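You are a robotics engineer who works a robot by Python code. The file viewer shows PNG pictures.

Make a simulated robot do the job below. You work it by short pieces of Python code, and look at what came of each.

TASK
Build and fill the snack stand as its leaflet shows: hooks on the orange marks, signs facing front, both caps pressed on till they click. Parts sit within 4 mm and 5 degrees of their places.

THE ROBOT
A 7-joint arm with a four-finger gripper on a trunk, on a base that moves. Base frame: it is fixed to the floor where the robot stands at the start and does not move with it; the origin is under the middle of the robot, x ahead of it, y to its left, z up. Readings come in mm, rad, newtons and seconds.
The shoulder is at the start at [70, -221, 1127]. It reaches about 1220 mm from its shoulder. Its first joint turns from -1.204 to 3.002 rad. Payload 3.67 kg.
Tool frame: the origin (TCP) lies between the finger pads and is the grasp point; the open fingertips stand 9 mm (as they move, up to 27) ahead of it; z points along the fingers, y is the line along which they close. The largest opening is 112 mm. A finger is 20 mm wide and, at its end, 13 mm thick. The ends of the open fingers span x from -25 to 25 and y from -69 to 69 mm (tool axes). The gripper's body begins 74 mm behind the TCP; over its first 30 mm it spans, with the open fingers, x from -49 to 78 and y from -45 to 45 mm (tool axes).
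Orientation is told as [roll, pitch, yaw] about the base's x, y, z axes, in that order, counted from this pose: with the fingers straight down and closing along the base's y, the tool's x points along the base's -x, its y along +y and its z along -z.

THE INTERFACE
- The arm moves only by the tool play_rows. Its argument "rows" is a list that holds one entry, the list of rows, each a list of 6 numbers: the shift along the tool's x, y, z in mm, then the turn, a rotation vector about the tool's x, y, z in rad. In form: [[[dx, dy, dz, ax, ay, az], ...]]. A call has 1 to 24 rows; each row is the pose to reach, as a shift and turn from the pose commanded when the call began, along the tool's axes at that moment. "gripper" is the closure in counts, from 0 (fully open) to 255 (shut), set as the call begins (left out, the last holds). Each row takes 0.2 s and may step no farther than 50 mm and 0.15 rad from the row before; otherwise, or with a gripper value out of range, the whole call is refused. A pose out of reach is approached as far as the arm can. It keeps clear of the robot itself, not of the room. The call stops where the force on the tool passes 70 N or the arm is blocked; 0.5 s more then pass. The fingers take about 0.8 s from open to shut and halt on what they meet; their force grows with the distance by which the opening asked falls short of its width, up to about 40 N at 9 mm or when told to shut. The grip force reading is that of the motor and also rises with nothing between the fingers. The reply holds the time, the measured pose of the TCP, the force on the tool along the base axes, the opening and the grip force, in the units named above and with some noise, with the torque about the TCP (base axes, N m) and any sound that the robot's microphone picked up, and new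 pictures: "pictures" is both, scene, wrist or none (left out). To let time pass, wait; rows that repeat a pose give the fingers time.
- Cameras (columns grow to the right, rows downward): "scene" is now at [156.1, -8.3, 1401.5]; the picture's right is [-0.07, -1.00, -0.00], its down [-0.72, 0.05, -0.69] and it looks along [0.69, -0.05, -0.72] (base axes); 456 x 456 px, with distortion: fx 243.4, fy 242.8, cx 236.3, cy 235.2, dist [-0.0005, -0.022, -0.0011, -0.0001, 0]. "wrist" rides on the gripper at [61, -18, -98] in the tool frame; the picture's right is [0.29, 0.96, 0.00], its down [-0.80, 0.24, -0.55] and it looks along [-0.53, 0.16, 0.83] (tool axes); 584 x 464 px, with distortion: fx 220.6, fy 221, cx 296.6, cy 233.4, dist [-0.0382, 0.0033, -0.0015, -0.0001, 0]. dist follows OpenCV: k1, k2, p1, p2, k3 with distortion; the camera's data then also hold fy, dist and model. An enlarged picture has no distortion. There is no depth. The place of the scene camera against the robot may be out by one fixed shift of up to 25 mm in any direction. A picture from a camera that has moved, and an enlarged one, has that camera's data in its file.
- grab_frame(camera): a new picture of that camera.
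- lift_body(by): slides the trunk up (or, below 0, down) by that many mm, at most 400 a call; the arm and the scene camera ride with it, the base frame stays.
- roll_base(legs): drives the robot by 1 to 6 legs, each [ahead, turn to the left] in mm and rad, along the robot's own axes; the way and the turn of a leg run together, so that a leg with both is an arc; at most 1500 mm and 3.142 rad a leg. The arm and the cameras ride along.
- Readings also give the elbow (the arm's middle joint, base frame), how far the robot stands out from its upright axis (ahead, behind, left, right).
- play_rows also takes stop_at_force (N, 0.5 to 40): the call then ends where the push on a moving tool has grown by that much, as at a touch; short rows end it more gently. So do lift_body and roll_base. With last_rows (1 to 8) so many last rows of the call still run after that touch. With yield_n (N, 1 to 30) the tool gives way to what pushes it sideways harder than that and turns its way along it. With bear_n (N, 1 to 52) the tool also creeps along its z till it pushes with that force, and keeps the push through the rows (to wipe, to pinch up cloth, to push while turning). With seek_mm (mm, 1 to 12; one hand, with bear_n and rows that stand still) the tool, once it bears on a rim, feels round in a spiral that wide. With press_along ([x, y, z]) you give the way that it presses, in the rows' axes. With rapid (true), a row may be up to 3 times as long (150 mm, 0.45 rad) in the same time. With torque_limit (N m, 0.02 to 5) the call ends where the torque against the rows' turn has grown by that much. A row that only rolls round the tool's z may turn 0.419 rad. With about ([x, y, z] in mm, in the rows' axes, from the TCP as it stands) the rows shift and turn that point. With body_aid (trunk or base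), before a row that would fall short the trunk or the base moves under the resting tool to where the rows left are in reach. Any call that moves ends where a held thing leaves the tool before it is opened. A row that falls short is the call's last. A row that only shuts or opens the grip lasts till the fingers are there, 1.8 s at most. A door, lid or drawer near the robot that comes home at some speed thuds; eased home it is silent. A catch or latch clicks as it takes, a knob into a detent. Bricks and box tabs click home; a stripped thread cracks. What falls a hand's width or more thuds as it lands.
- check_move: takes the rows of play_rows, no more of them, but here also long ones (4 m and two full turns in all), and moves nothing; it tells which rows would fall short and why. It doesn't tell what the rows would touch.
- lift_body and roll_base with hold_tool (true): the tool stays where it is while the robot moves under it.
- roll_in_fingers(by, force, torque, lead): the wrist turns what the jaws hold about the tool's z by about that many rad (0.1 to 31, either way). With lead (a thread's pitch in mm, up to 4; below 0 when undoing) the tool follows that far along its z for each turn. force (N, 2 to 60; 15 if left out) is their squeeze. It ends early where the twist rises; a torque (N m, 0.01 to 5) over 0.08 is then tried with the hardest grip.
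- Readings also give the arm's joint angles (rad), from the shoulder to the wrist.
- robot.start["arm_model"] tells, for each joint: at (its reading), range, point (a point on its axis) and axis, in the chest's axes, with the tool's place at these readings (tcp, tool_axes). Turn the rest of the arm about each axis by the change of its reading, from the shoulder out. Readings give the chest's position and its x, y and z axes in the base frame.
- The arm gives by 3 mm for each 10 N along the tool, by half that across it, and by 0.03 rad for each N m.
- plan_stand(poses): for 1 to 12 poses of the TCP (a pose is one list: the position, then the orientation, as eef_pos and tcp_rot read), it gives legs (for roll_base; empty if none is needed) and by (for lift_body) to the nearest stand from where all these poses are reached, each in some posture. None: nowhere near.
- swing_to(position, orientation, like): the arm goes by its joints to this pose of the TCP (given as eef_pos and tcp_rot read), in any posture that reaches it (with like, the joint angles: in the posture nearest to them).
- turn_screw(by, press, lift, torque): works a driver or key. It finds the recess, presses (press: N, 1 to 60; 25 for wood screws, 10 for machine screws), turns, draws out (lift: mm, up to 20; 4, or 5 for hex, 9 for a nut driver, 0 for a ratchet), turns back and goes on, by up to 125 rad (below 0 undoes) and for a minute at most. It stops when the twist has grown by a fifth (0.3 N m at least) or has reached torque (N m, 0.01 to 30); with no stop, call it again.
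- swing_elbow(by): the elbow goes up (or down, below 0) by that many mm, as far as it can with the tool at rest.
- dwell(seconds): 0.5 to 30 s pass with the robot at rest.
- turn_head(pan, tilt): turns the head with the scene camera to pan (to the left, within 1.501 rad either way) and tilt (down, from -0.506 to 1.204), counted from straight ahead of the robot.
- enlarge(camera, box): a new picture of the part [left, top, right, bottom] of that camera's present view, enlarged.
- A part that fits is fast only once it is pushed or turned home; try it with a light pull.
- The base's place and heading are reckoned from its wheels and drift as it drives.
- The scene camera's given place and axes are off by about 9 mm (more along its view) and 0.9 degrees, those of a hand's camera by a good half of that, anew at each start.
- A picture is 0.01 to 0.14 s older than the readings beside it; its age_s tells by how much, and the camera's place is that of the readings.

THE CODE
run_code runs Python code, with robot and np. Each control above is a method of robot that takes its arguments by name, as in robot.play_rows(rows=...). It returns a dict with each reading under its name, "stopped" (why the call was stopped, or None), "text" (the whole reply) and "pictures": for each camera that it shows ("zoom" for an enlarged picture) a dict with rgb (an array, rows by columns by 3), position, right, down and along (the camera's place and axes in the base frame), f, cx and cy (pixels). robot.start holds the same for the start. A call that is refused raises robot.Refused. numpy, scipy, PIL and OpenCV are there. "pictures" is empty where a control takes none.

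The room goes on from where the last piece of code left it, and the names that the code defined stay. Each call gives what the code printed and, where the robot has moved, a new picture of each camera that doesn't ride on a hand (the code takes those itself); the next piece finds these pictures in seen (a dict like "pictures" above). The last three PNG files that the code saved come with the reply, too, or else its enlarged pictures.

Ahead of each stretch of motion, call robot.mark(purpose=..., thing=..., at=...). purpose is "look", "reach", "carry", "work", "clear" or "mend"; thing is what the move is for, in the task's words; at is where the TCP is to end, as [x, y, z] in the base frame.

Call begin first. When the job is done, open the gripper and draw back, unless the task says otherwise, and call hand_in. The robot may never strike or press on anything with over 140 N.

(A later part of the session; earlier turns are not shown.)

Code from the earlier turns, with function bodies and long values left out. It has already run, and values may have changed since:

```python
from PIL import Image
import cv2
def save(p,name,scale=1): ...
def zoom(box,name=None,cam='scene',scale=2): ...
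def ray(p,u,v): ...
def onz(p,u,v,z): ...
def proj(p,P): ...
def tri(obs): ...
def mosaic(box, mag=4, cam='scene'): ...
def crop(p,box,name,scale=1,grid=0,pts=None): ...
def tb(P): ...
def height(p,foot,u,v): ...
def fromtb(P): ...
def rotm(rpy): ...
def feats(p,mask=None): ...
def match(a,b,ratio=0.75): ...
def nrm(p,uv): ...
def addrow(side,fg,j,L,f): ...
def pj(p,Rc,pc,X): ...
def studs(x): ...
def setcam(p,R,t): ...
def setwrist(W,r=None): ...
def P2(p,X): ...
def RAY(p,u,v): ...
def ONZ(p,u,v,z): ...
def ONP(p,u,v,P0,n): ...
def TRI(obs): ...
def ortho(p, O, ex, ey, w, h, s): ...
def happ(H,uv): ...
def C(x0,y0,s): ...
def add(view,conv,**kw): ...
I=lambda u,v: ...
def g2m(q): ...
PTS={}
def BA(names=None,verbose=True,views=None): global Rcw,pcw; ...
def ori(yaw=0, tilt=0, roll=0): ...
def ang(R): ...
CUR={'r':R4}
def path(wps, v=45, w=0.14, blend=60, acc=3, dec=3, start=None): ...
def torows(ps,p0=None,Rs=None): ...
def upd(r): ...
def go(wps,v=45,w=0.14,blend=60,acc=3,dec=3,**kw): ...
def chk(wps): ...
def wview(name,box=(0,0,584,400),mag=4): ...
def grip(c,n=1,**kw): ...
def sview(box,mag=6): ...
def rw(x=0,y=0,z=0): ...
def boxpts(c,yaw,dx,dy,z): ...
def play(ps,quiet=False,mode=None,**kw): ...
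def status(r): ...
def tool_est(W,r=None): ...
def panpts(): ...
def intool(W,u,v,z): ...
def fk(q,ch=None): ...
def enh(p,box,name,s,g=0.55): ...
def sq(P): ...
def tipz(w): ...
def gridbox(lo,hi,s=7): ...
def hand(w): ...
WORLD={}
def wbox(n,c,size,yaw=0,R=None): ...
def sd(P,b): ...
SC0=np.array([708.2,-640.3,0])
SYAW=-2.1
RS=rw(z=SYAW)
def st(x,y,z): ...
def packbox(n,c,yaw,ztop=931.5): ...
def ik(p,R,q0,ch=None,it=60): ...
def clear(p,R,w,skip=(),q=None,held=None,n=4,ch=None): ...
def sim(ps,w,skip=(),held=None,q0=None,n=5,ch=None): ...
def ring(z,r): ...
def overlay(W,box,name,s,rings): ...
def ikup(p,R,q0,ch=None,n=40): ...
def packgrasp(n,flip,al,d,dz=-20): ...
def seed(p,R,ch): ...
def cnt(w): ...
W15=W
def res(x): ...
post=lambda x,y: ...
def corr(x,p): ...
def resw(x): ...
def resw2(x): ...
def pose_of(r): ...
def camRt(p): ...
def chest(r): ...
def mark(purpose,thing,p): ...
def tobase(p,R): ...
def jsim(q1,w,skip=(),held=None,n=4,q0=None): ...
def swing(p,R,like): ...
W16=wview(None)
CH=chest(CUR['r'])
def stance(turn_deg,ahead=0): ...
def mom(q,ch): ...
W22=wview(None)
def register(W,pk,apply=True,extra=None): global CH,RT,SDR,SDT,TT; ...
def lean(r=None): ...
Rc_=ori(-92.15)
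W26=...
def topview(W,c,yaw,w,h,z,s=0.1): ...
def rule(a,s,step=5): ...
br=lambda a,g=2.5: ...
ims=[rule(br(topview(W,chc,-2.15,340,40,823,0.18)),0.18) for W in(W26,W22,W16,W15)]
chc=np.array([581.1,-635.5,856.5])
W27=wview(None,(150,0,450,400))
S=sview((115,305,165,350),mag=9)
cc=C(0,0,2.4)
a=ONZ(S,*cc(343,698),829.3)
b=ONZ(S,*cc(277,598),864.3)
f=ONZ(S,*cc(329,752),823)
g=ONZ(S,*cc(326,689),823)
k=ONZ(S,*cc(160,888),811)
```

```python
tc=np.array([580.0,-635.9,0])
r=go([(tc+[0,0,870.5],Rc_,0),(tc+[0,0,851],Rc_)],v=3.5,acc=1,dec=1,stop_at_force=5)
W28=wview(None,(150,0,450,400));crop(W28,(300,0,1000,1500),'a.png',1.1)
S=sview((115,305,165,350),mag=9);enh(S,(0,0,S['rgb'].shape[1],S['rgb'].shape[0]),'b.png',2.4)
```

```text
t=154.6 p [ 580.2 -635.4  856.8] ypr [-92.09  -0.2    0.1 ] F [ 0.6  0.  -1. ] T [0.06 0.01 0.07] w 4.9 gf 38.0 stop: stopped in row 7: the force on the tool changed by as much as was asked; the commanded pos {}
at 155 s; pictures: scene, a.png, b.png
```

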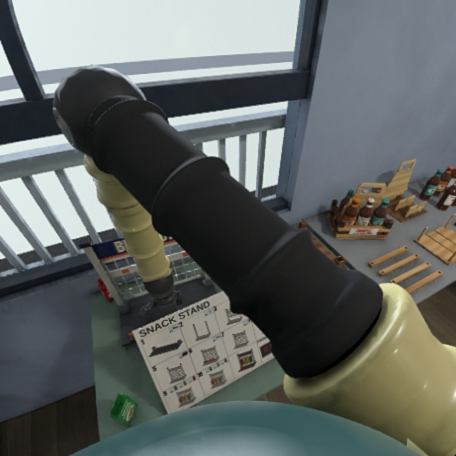

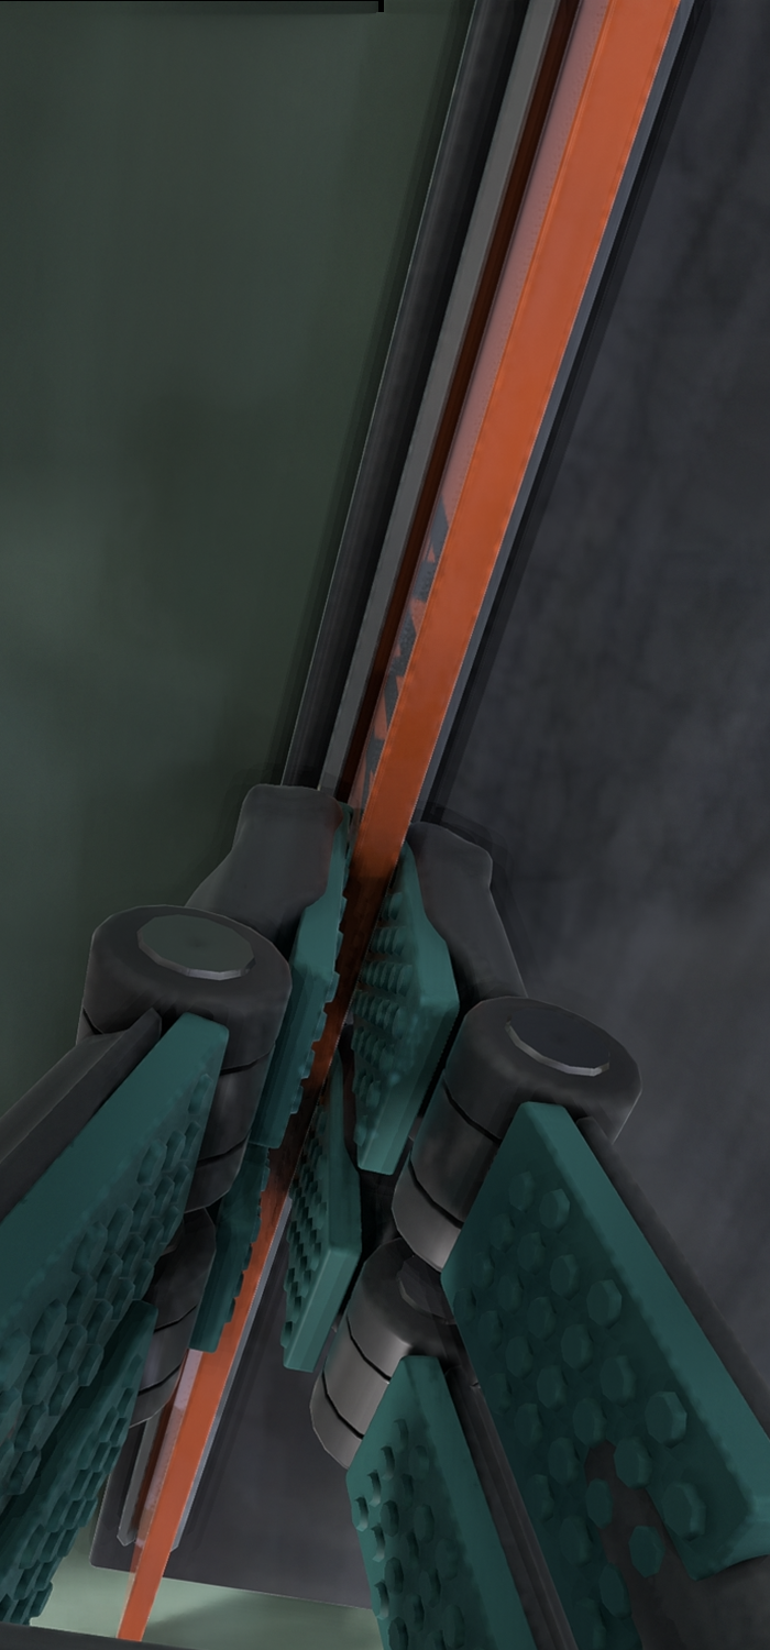

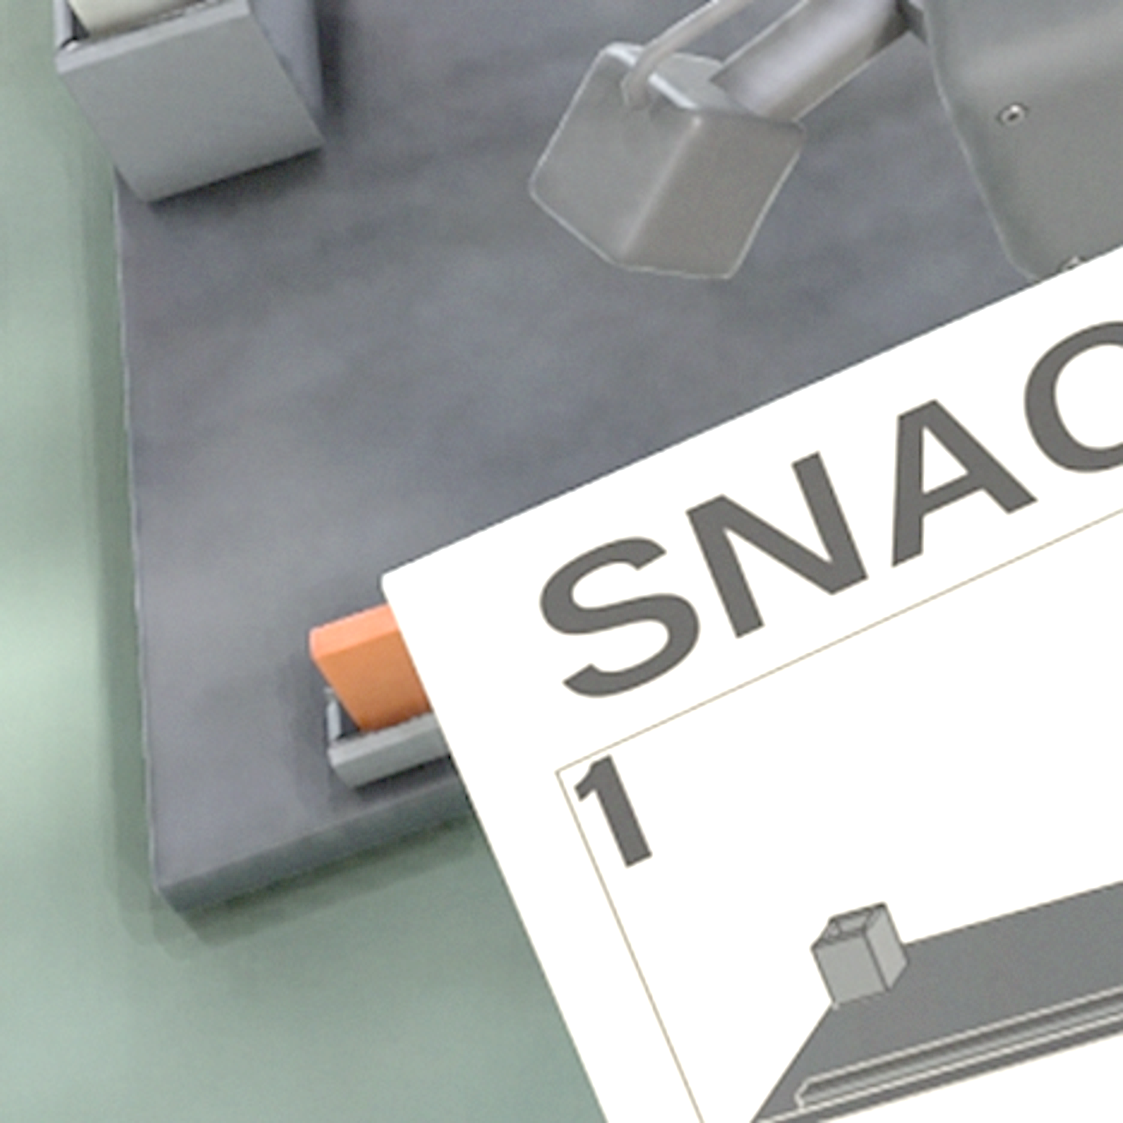

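```python
wbox('strip',[580.2,-635.6,829.5],[5,300,35],-2.15)
HK={'L':np.array([534.1,-1155.6,871.3]),'M':np.array([535.8,-1215.5,871.3]),'R':np.array([537.4,-1275.4,871.3])};HY=1.6
AL=6
def hookgrasp(top,yaw):
    R=ori(yaw,AL);rod=top+rw(z=yaw)@[-54,0,-23];return rod-R[:,2]*14,R
def hookpts(top,yaw):
    G=np.vstack([gridbox([-5.8,-13,-2.5],[5.8,13,0],3),gridbox([-5.8,-13,-30],[-3,13,0],3),gridbox([3,-13,-18],[5.8,13,0],3),gridbox([-84,-2.3,-25.3],[-6,2.3,-18],4)]);return top+G@rw(z=yaw).T
gp,gR=hookgrasp(HK['L'],HY);hookheld=(hookpts(HK['L'],HY)-gp)@gR
for k in 'LMR':
    p,R=hookgrasp(HK[k],HY);print(k,p.round(1),clear(p,R,24))
    top=st({'L':0,'M':0,'R':0}[k],{'L':101.8,'M':0,'R':-101.8}[k],0)*[1,1,0]+[0,0,1034.7];p,R=hookgrasp(top,SYAW);print('  on stand',p.round(1),clear(p,R,24),clear(p+[0,0,22],R,5,n=2))
print(SC0,WORLD['grid'])
p0=CUR['p'].copy()
ps=path([(p0+[0,0,50],CUR['R'],25),(np.array([585,-760,1010.]),ori(-88),100),(np.array([570,-1030,1020.]),ori(-50,2),100),(gp+[0,0,75],gR)],v=42)
q=sim(ps[2:],24,n=6);print(mom(q,CH))
```

```text
L [  478.7 -1157.1   862.2] [(24.5, 'finger', 'hookrail'), (27.6, 'knuckle', 'hookrail'), (29.4, 'finger', 'board'), (30.7, 'cam', 'g3t')]
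  on stand [ 656.5 -536.5 1025.6] [(12.5, 'body', 'grid'), (23.3, 'body', 'postL'), (24.8, 'finger', 'grid'), (26.6, 'knuckle', 'postL')] [(12.5, 'body', 'grid'), (23.3, 'body', 'postL')]
M [  480.4 -1217.    862.2] [(24.5, 'finger', 'hookrail'), (27.6, 'knuckle', 'hookrail'), (29.4, 'finger', 'board'), (31.9, 'finger', 'table')]
  on stand [ 652.8 -638.3 1025.6] [(12.5, 'body', 'grid'), (24.8, 'finger', 'grid'), (27.1, 'knuckle', 'grid'), (94.0, 'cam', 'grid')] [(12.5, 'body', 'grid'), (24.9, 'finger', 'grid')]
R [  482.  -1276.9   862.2] [(24.6, 'finger', 'hookrail'), (27.7, 'knuckle', 'hookrail'), (29.4, 'finger', 'board'), (31.9, 'finger', 'table')]
  on stand [ 649.  -740.  1025.6] [(12.5, 'body', 'grid'), (23.3, 'body', 'postR'), (24.8, 'finger', 'grid'), (25.7, 'body', 'capR')] [(12.5, 'body', 'grid'), (23.3, 'body', 'postR')]
[ 708.2 -640.3    0. ] (array([ 708.2, -640.3, 1012. ]), array([  3. , 161. , 145.5]), array([[ 0.999,  0.037,  0.   ],
       [-0.037,  0.999, -0.   ],
       [-0.   ,  0.   ,  1.   ]]))
18 rows; ik err 0.2 q [ 2.25  0.58 -0.34  2.05 -0.83  0.    0.13] [(18.6, 'finger', 'r2t', 13), (32.0, 'cam', 'leaflet', 10), (34.5, 'knuckle', 'leaflet', 8), (37.2, 'body', 'leaflet', 8), (37.3, 'finger', 'r2', 14), (46.3, 'knuckle', 'r2t', 14)]
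[376.835 457.986]
at 155 s; pictures: none, as the robot has not moved
```

```python
mark('clear','price strip',p0+[0,0,50])
r=grip(cnt(24))
p0=CUR['p'].copy()
ps=path([(p0+[0,0,55],CUR['R'],25),(np.array([590,-760,1015.]),ori(-88),100),(np.array([575,-1050,1040.]),ori(-50,2),100),(gp+[0,0,80],gR)],v=42,dec=4)
q=sim(ps[2:],24,n=4)
mark('reach','first hook',gp)
r=play(ps);print(r['joint angles'],'lean',lean())
W29=wview('W29')
crop(W29,(0,0,W29['rgb'].shape[1],W29['rgb'].shape[0]),'a.png',0.7,pts=[P2(W29,PTS[k])[0] for k in PTS if k[0]=='h' and k[1] in 'LMRk'])
S=sview((90,200,230,350));crop(S,(0,0,S['rgb'].shape[1],S['rgb'].shape[0]),'b.png',1.5)
```

```text
t=155.2 p [ 579.  -635.9  856.2] ypr [-92.11  -0.07   0.05] F [-0.2  0.8  0.1] T [-0.01  0.01 -0.01] w 24.1 gf 0.1 stop: None {'mean force': [0.08, 0.31, 0.56]}
19 rows; ik err 0.2 q [ 2.27  0.58 -0.34  2.05 -0.82 -0.01  0.12] [(30.4, 'finger', 'r2t', 14), (45.0, 'knuckle', 'leaflet', 8), (48.3, 'finger', 'r2', 15), (53.4, 'cam', 'leaflet', 10)]
t=159.9 p [  480.5 -1161.7   941.3] ypr [1.8  6.23 0.19] F [ 0.2 -0.7 -0.3] T [ 0.   -0.01  0.01] w 24.1 gf 0.1 stop: None {}
[2.274, 0.597, -0.346, 2.046, -0.794, -0.017, 0.08] lean 0.03
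at 160 s; pictures: scene, a.png, b.png
```

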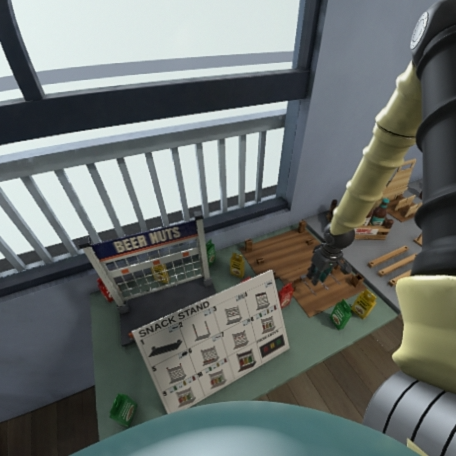

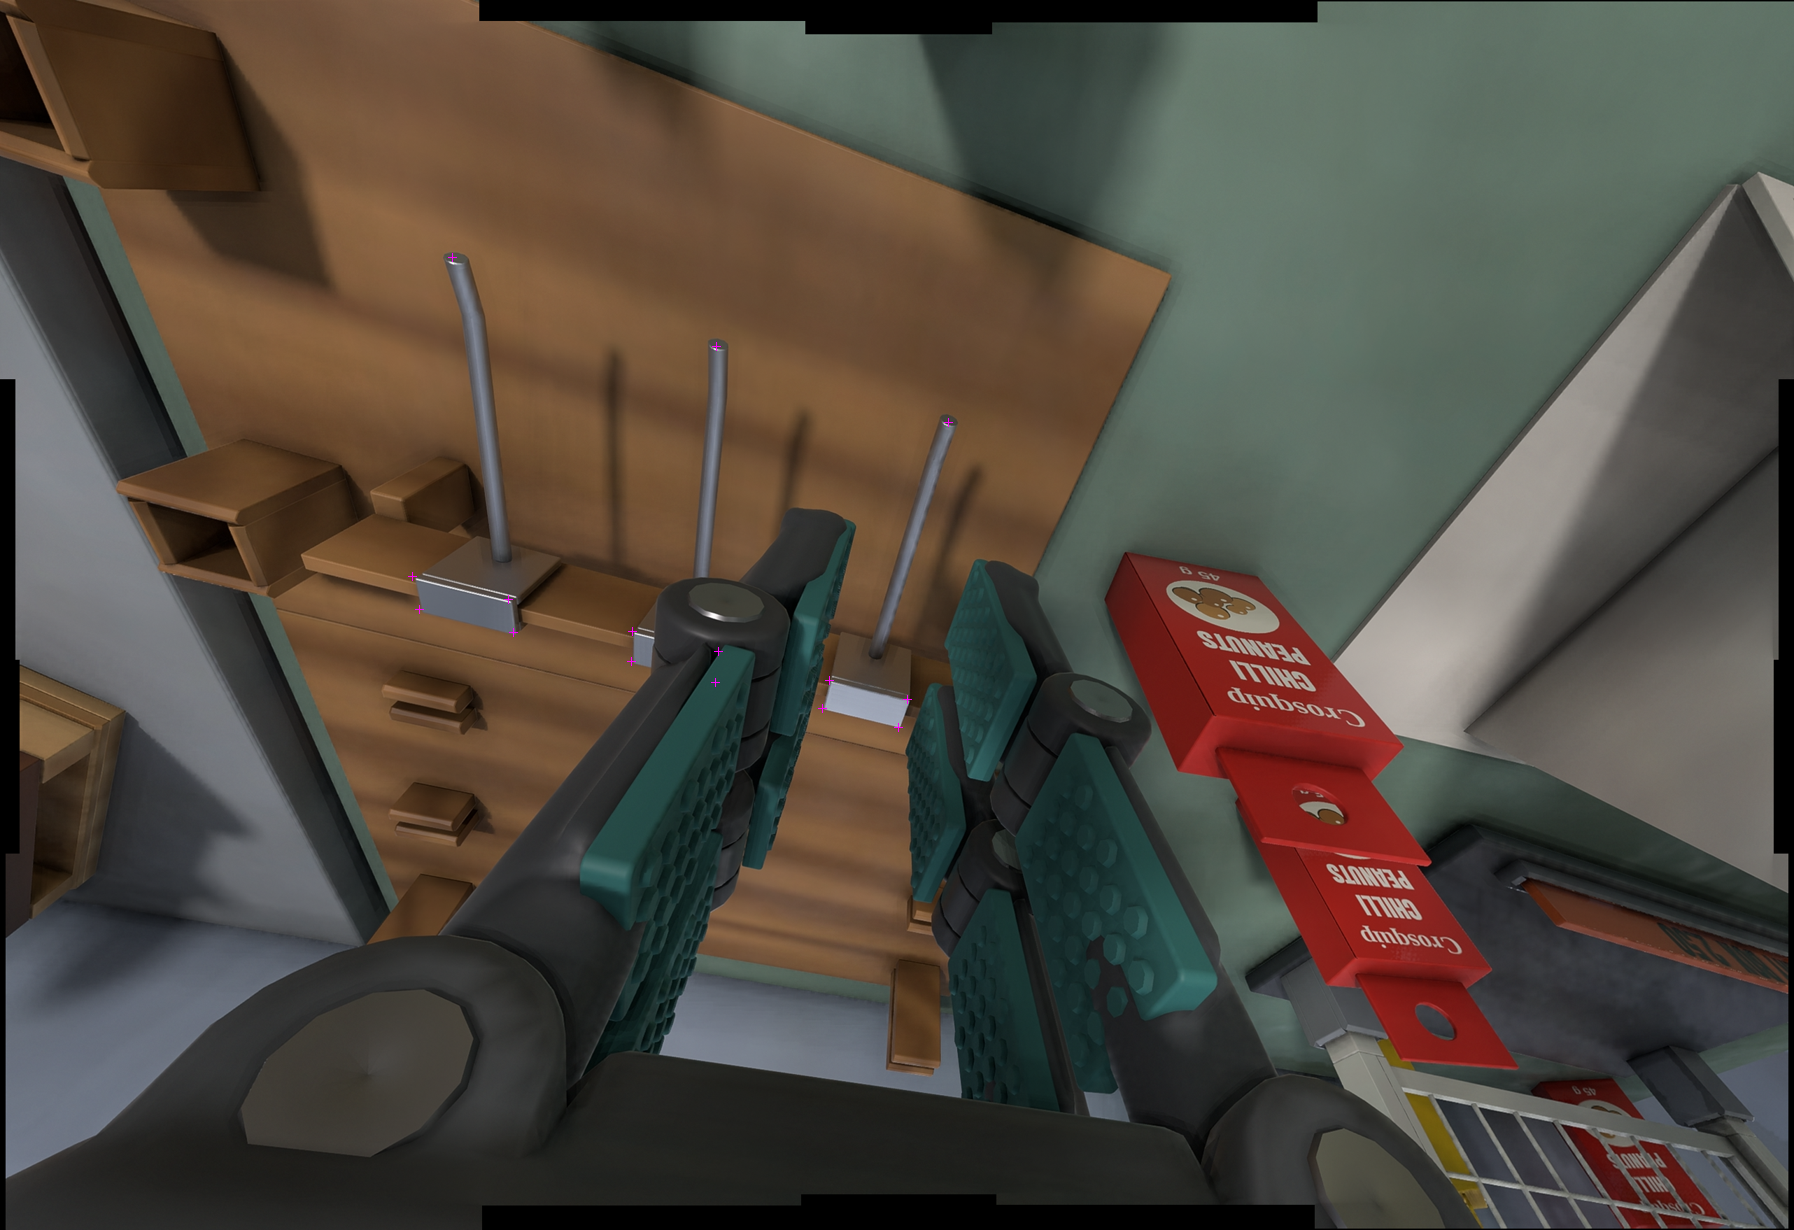

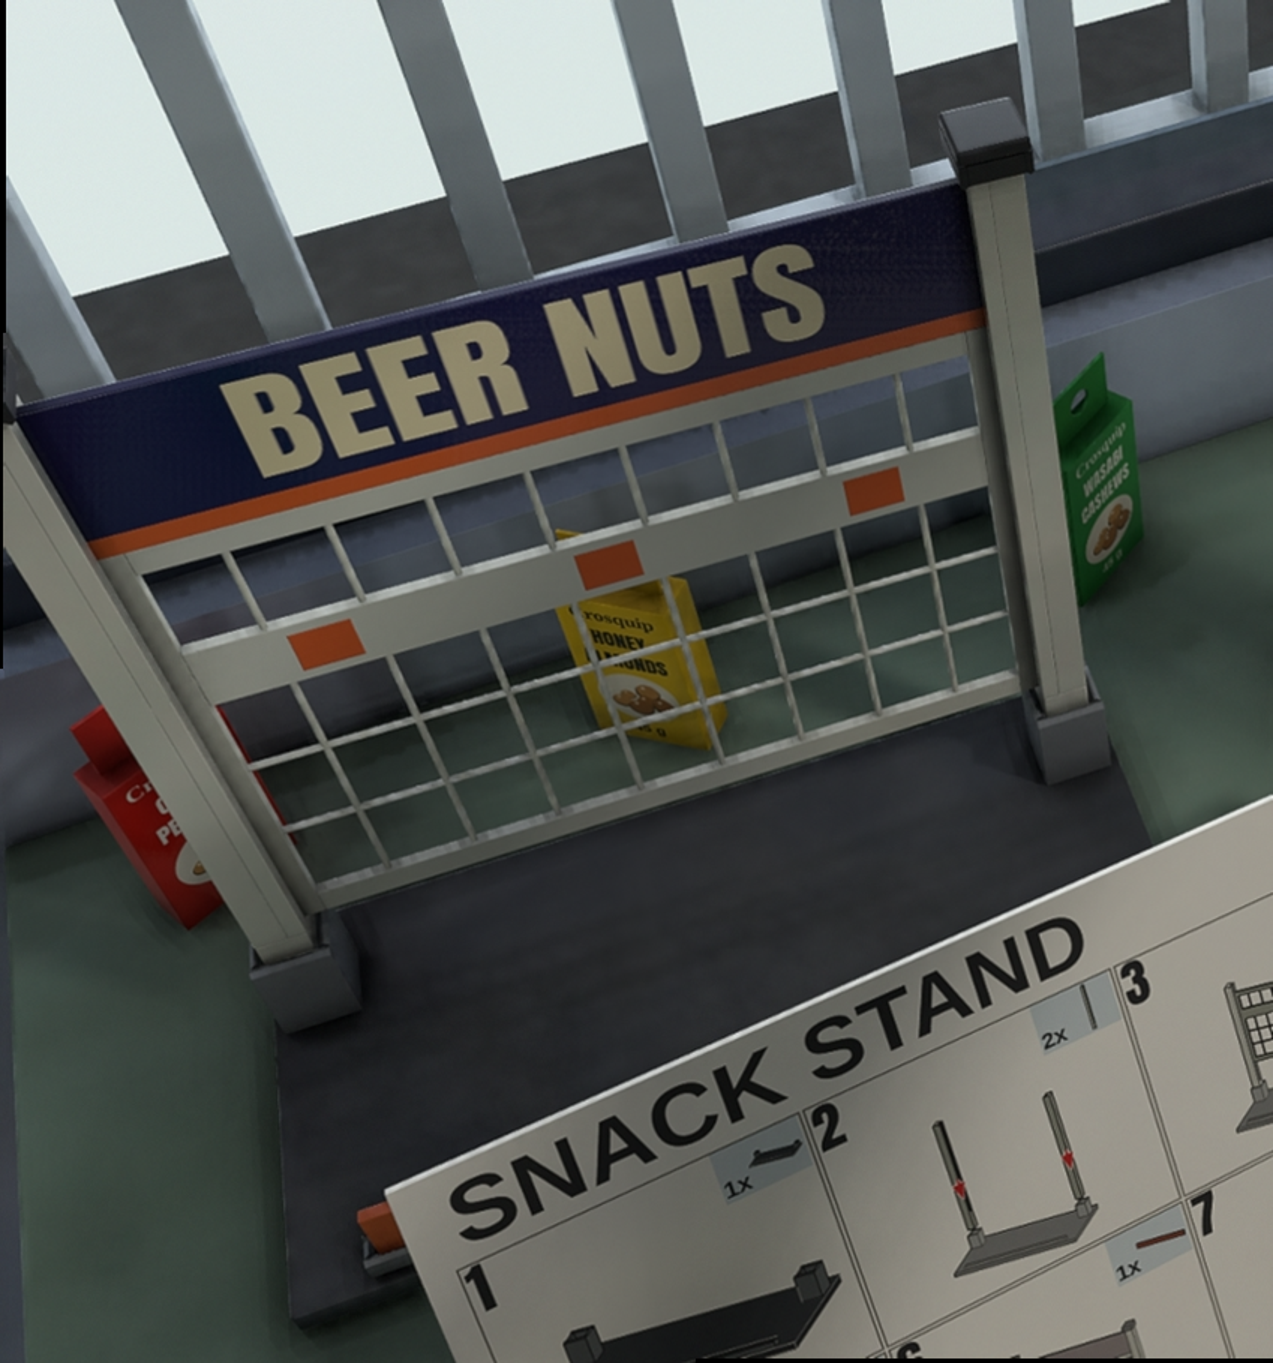

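```python
def sideview(W,top,yaw,yo,x0,x1,z0,z1,s):
    R=rw(z=yaw);O=top+R@[x0,yo,z1]
    a=ortho(W,O,R@[1,0,0],[0,0,-1],int((x1-x0)/s),int((z1-z0)/s),s)[0].copy()
    for x in range(int(np.ceil(x0/5))*5,int(x1),5):
        X=int((x-x0)/s);cv2.line(a,(X,0),(X,10),(255,0,255),1);cv2.putText(a,str(x),(X-10,22),0,0.4,(255,255,0),1)
    for z in range(int(np.ceil(z0/5))*5,int(z1),5):
        Y=int((z1-z)/s);cv2.line(a,(0,Y),(10,Y),(255,0,255),1);cv2.putText(a,str(z),(12,Y+4),0,0.4,(255,255,0),1)
    return a
Image.fromarray(np.vstack([br(sideview(W29,HK['R'],HY,0,-95,15,-40,8,0.08),1.6),br(sideview(W29,HK['R'],HY,13,-95,15,-40,8,0.08),1.6)])).save('a.png')
Image.fromarray(np.hstack([br(sideview(W22,HK[k],HY,13,-20,15,-40,8,0.06),1.6) for k in 'MR'])).save('b.png')
```

```text
at 160 s; pictures: a.png, b.png
```

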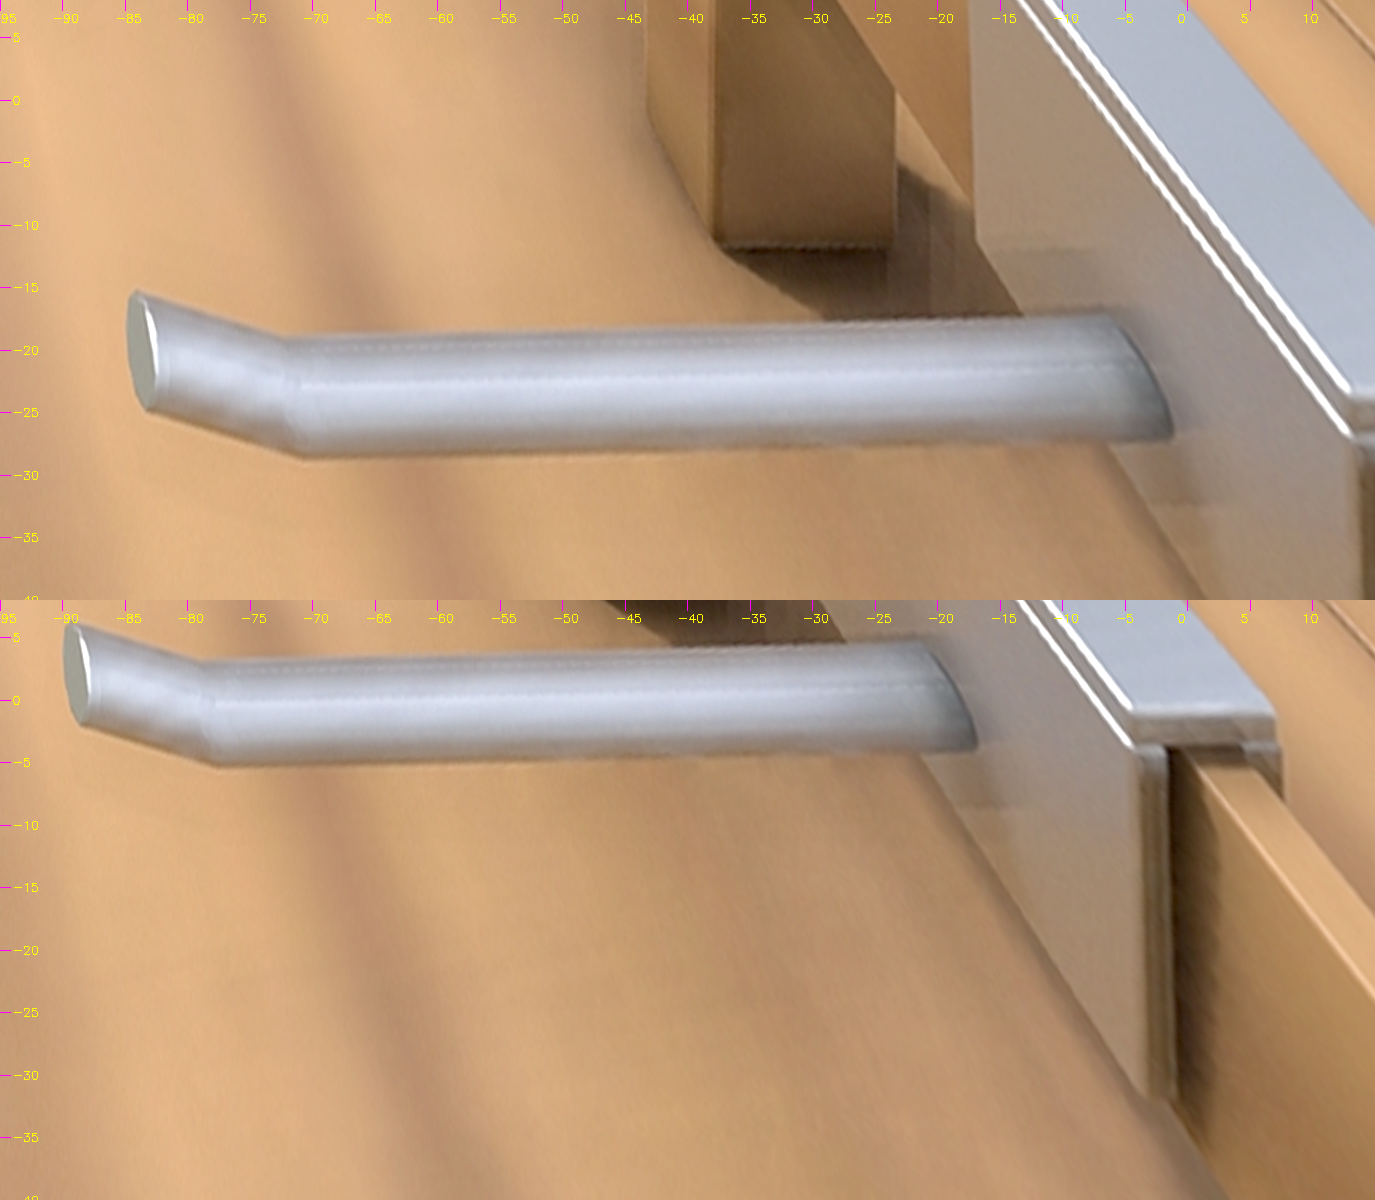

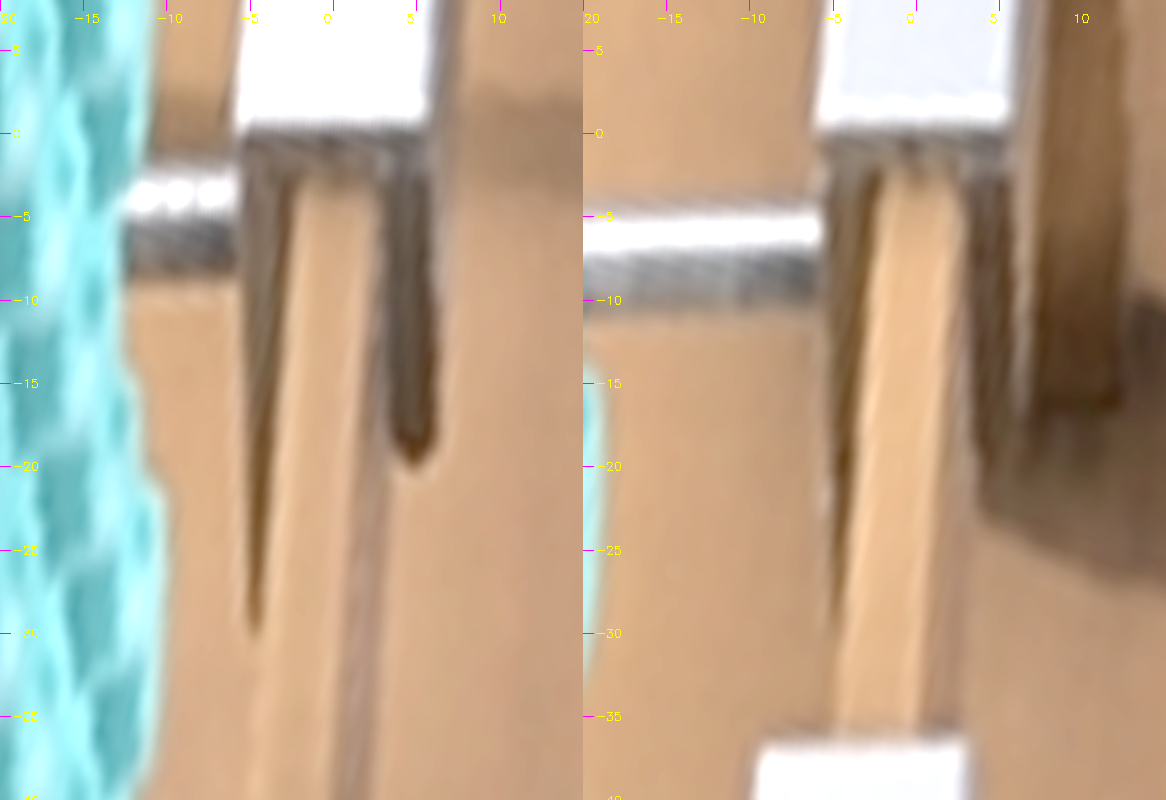

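```python
c=P2(W29,HK['L']+[-40,0,-15])[0];print(c)
crop(W29,(1150,560,1450,1080),'a.png',2.6,pts=P2(W29,[HK['L']+rw(z=HY)@v for v in([-84,0,-19.8],[-71,0,-23.6],[-5,0,-22],[-5.6,13,0],[-5.6,-13,0],[5.6,13,0],[5.6,-13,0])]))
r=go((gp+[0,0,30],gR),v=25,acc=1,dec=2,mode='inc',gripper=cnt(20))
W30=wview(None,(150,0,450,400))
crop(W30,(300,300,1000,1300),'b.png',1.4,pts=P2(W30,[HK['L']+rw(z=HY)@v for v in([-84,0,-19.8],[-71,0,-23.6],[-5,0,-22],[-5.6,13,0],[-5.6,-13,0],[5.6,13,0],[5.6,-13,0])]))
```

```text
[1290.032  821.134]
t=161.1 p [  478.4 -1157.1   891.8] ypr [ 1.29  5.98 -0.25] F [ 0.2 -0.1  0.6] T [-0.01  0.04  0.02] w 19.8 gf 0.0 stop: None {}
at 161 s; pictures: scene, a.png, b.png
```

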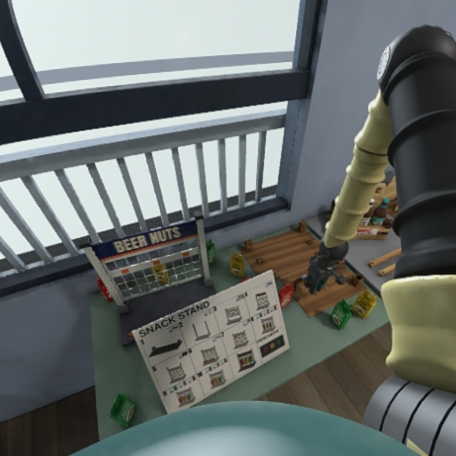

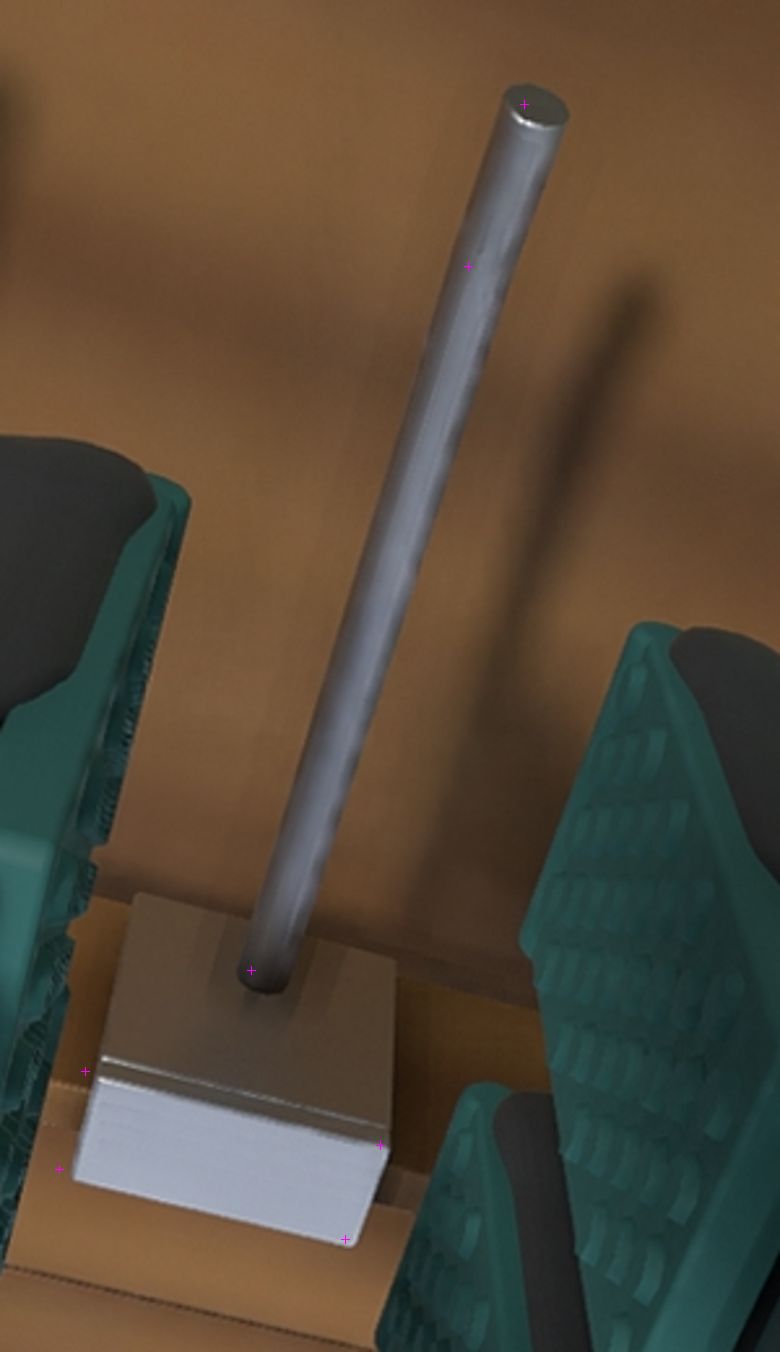

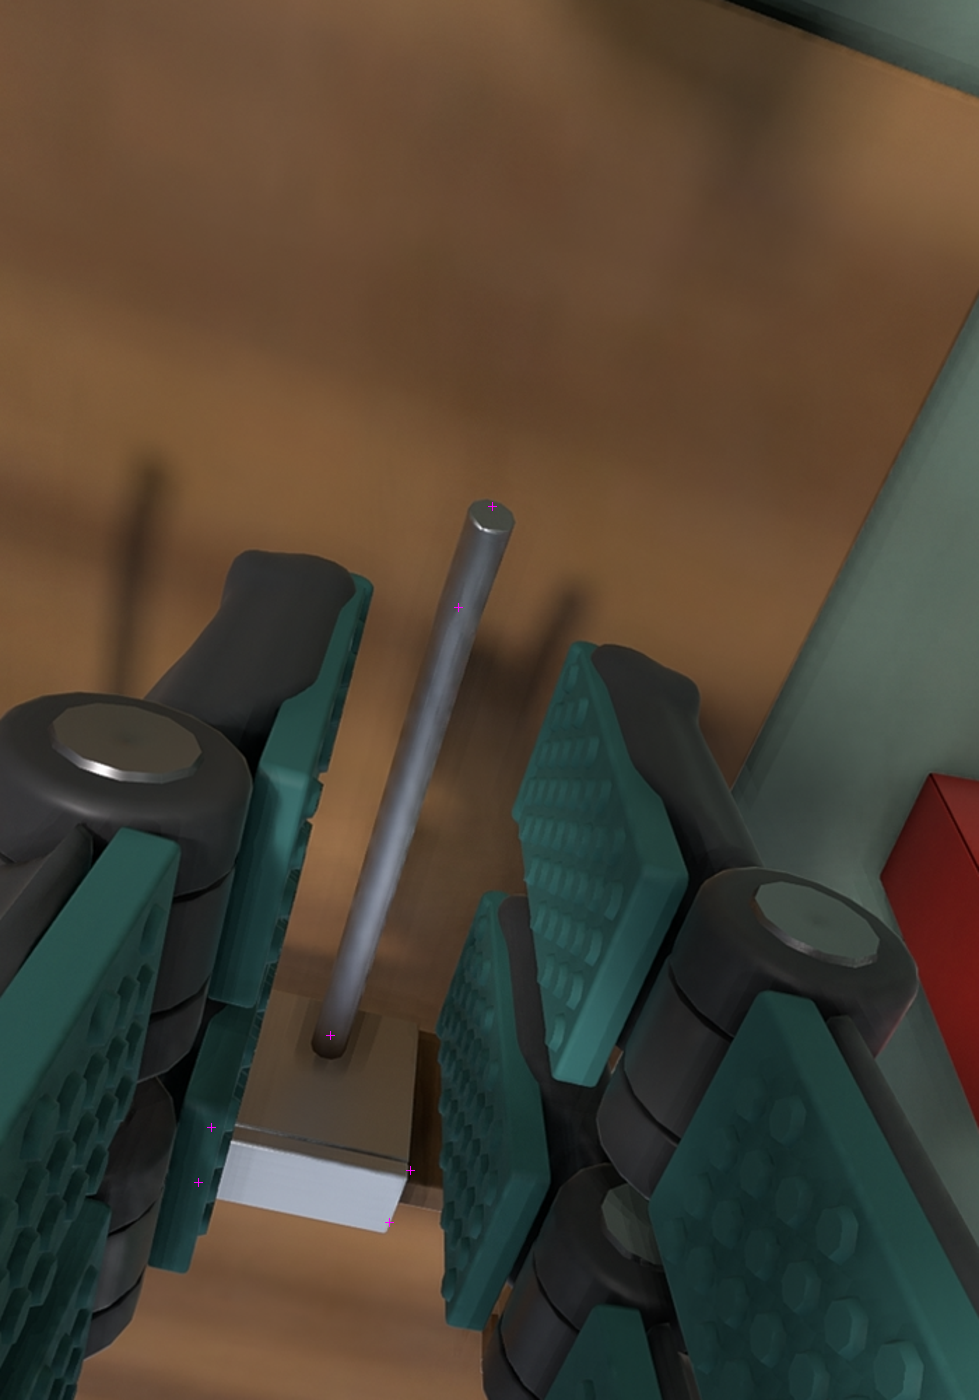

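```python
def pickhook(gp,gR):
    r=go((gp,gR),v=16,acc=1,dec=2,stop_at_force=6)
    if r['stopped']: return False
    r=grip(255);return True
if pickhook(gp+[0.7,0.3,0],gR):
    W31=wview(None,(150,0,450,400));pk31=(CUR['p'].copy(),CUR['R'].copy())
    crop(W31,(300,600,900,1400),'b.png',1.8,pts=P2(W31,[HK['L']+rw(z=HY)@v for v in([-84,0,-19.8],[-71,0,-23.6],[-5,0,-22],[-5.6,13,0],[-5.6,-13,0],[5.6,13,0],[5.6,-13,0])]))
```

```text
t=163.3 p [  478.4 -1156.    862.2] ypr [ 1.93  5.94 -0.18] F [ 0.  -0.6 -0.1] T [0.03 0.04 0.03] w 19.8 gf 0.1 stop: None {}
t=163.9 p [  478.6 -1155.8   861.8] ypr [ 1.84  5.93 -0.14] F [ 1.4  0.9 -0.2] T [-0.01  0.09 -0.03] w 4.4 gf 37.3 stop: None {'mean force': [0.33, 0.05, 0.1]}
at 164 s; pictures: scene, b.png
```

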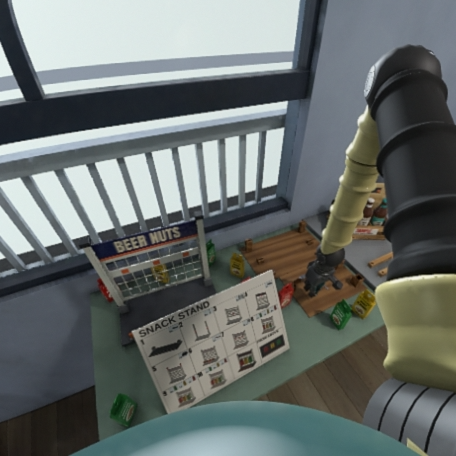

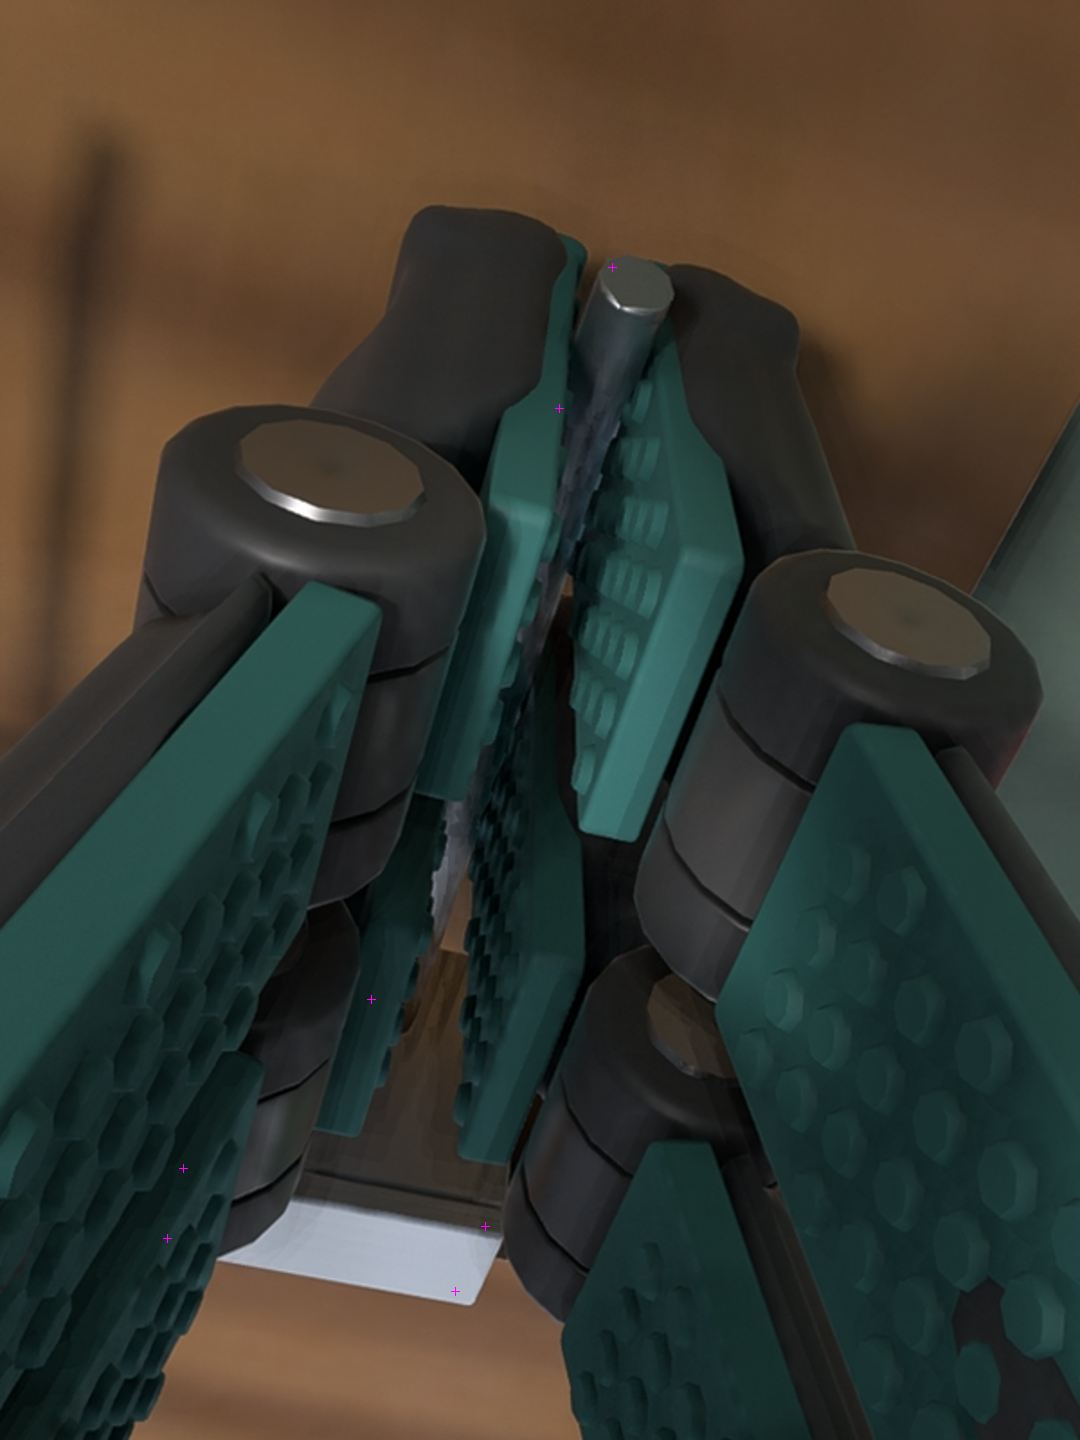

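```python
cc=C(300,600,1.8)
def hook_inhand(W,bl,fl,ztop=871.3):
    a=ONZ(W,*bl,ztop+0.15);b=ONZ(W,*fl,ztop-0.15);y=ang(W['tR'])[0]
    top=(a+b)/2+rw(z=y)@[0,-13,0];ih=W['tR'].T@(top-W['tp']);print('corners',a.round(1),b.round(1),'top',top.round(1),'in hand',ih.round(2));return ih
ihL=hook_inhand(W31,cc(472,1306),cc(501,1236));print('nominal',gR.T@(HK['L']-gp), 'tip',intool(W31,*cc(637,284),7.0).round(1))
MK={'L':101.8,'M':0,'R':-101.8}
Rh=ori(SYAW,5.5)
def hookpose(k,ih,back=0,up=0,dy=0,R=Rh): return st(-back,MK[k]+dy,1034.7+up)-R@ih
mark('carry','first hook',hookpose('L',ihL))
p0=CUR['p'].copy()
r=go((p0+[0,0,30],CUR['R']),v=12,acc=2,dec=1,stop_at_force=6)
def carryhook(k,ih,run=True):
    p0=CUR['p'].copy();e=hookpose(k,ih,24,23)
    ps=path([(p0+[15,0,90],CUR['R'],60),(np.array([585,-1010,1050.]),ori(0,6),110),(e+[-22,-45,0],Rh,40),(e,Rh)],v=42,dec=4)
    q=sim(ps,5,held=hookheld,skip=('held:hookrail',),n=5)
    if run: return play(ps)
carryhook('L',ihL,False)
```

```text
corners [  541.  -1140.4   871.4] [  529.4 -1140.9   871.2] top [  535.6 -1153.6   871.3] in hand [-57.75   0.28  -3.53]
nominal [-56.108  -0.     -3.229] tip [28.9  0.6  7. ]
t=165.6 p [  476.8 -1155.6   892.6] ypr [ 1.88  5.96 -0.1 ] F [-1.6  1.  -0.3] T [-0.02  0.05  0.  ] w 4.4 gf 37.4 stop: None {}
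21 rows; ik err 0.1 q [ 2.31 -0.34  0.34  1.83 -0.23 -0.36  0.72] [(16.8, 'held', 'grid', 20), (28.0, 'finger', 'hookrail', 0), (32.9, 'held', 'postR', 12), (37.4, 'body', 'grid', 20), (40.5, 'held', 'postL', 20)]
at 166 s; pictures: scene
```

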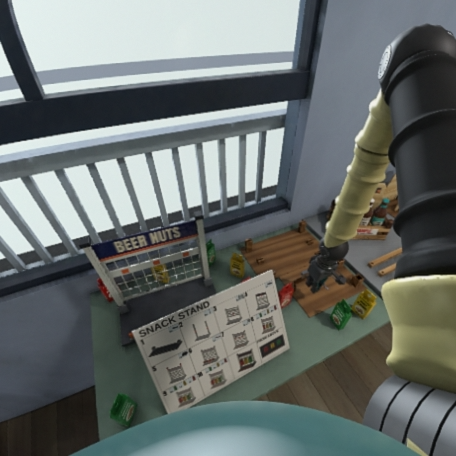

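```python
r=carryhook('L',ihL);print(r['joint angles'])
W32=wview('W32')
def frontview(W,y0,y1,z0,z1,s,x=-2.5):
    O=st(x,y1,z1);a=ortho(W,O,RS@[0,-1,0],[0,0,-1],int((y1-y0)/s),int((z1-z0)/s),s)[0].copy()
    for y in range(int(np.ceil(y0/10))*10,int(y1),10):
        X=int((y1-y)/s);cv2.line(a,(X,0),(X,10),(255,0,255),1);cv2.putText(a,str(y),(X-12,22),0,0.4,(255,255,0),1)
    for z in range(int(np.ceil(z0/10))*10,int(z1),10):
        Y=int((z1-z)/s);cv2.line(a,(0,Y),(10,Y),(255,0,255),1);cv2.putText(a,str(z),(12,Y+4),0,0.4,(255,255,0),1)
    return a
gridpts=[st(-2.5,y,z) for y in np.arange(-4.5,5)*33.9 for z in(1032.2,1002.7,960,917,1076)]
crop(W32,(0,0,W32['rgb'].shape[1],W32['rgb'].shape[0]),'a.png',0.7,pts=P2(W32,gridpts))
Image.fromarray(br(frontview(W32,-60,180,850,1090,0.16),1.3)).save('b.png')
```

```text
21 rows; ik err 0.1 q [ 2.31 -0.34  0.34  1.83 -0.23 -0.36  0.72] [(16.8, 'held', 'grid', 20), (28.0, 'finger', 'hookrail', 0), (32.9, 'held', 'postR', 12), (37.4, 'body', 'grid', 20), (40.5, 'held', 'postL', 20)]
t=170.3 p [ 631.  -539.4 1047.7] ypr [-1.92  5.8  -0.03] F [0.6 0.  0.2] T [ 0.01  0.01 -0.01] w 4.4 gf 37.2 stop: None {}
[2.3, -0.316, 0.356, 1.831, -0.33, -0.358, 0.798]
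at 170 s; pictures: scene, a.png, b.png
```

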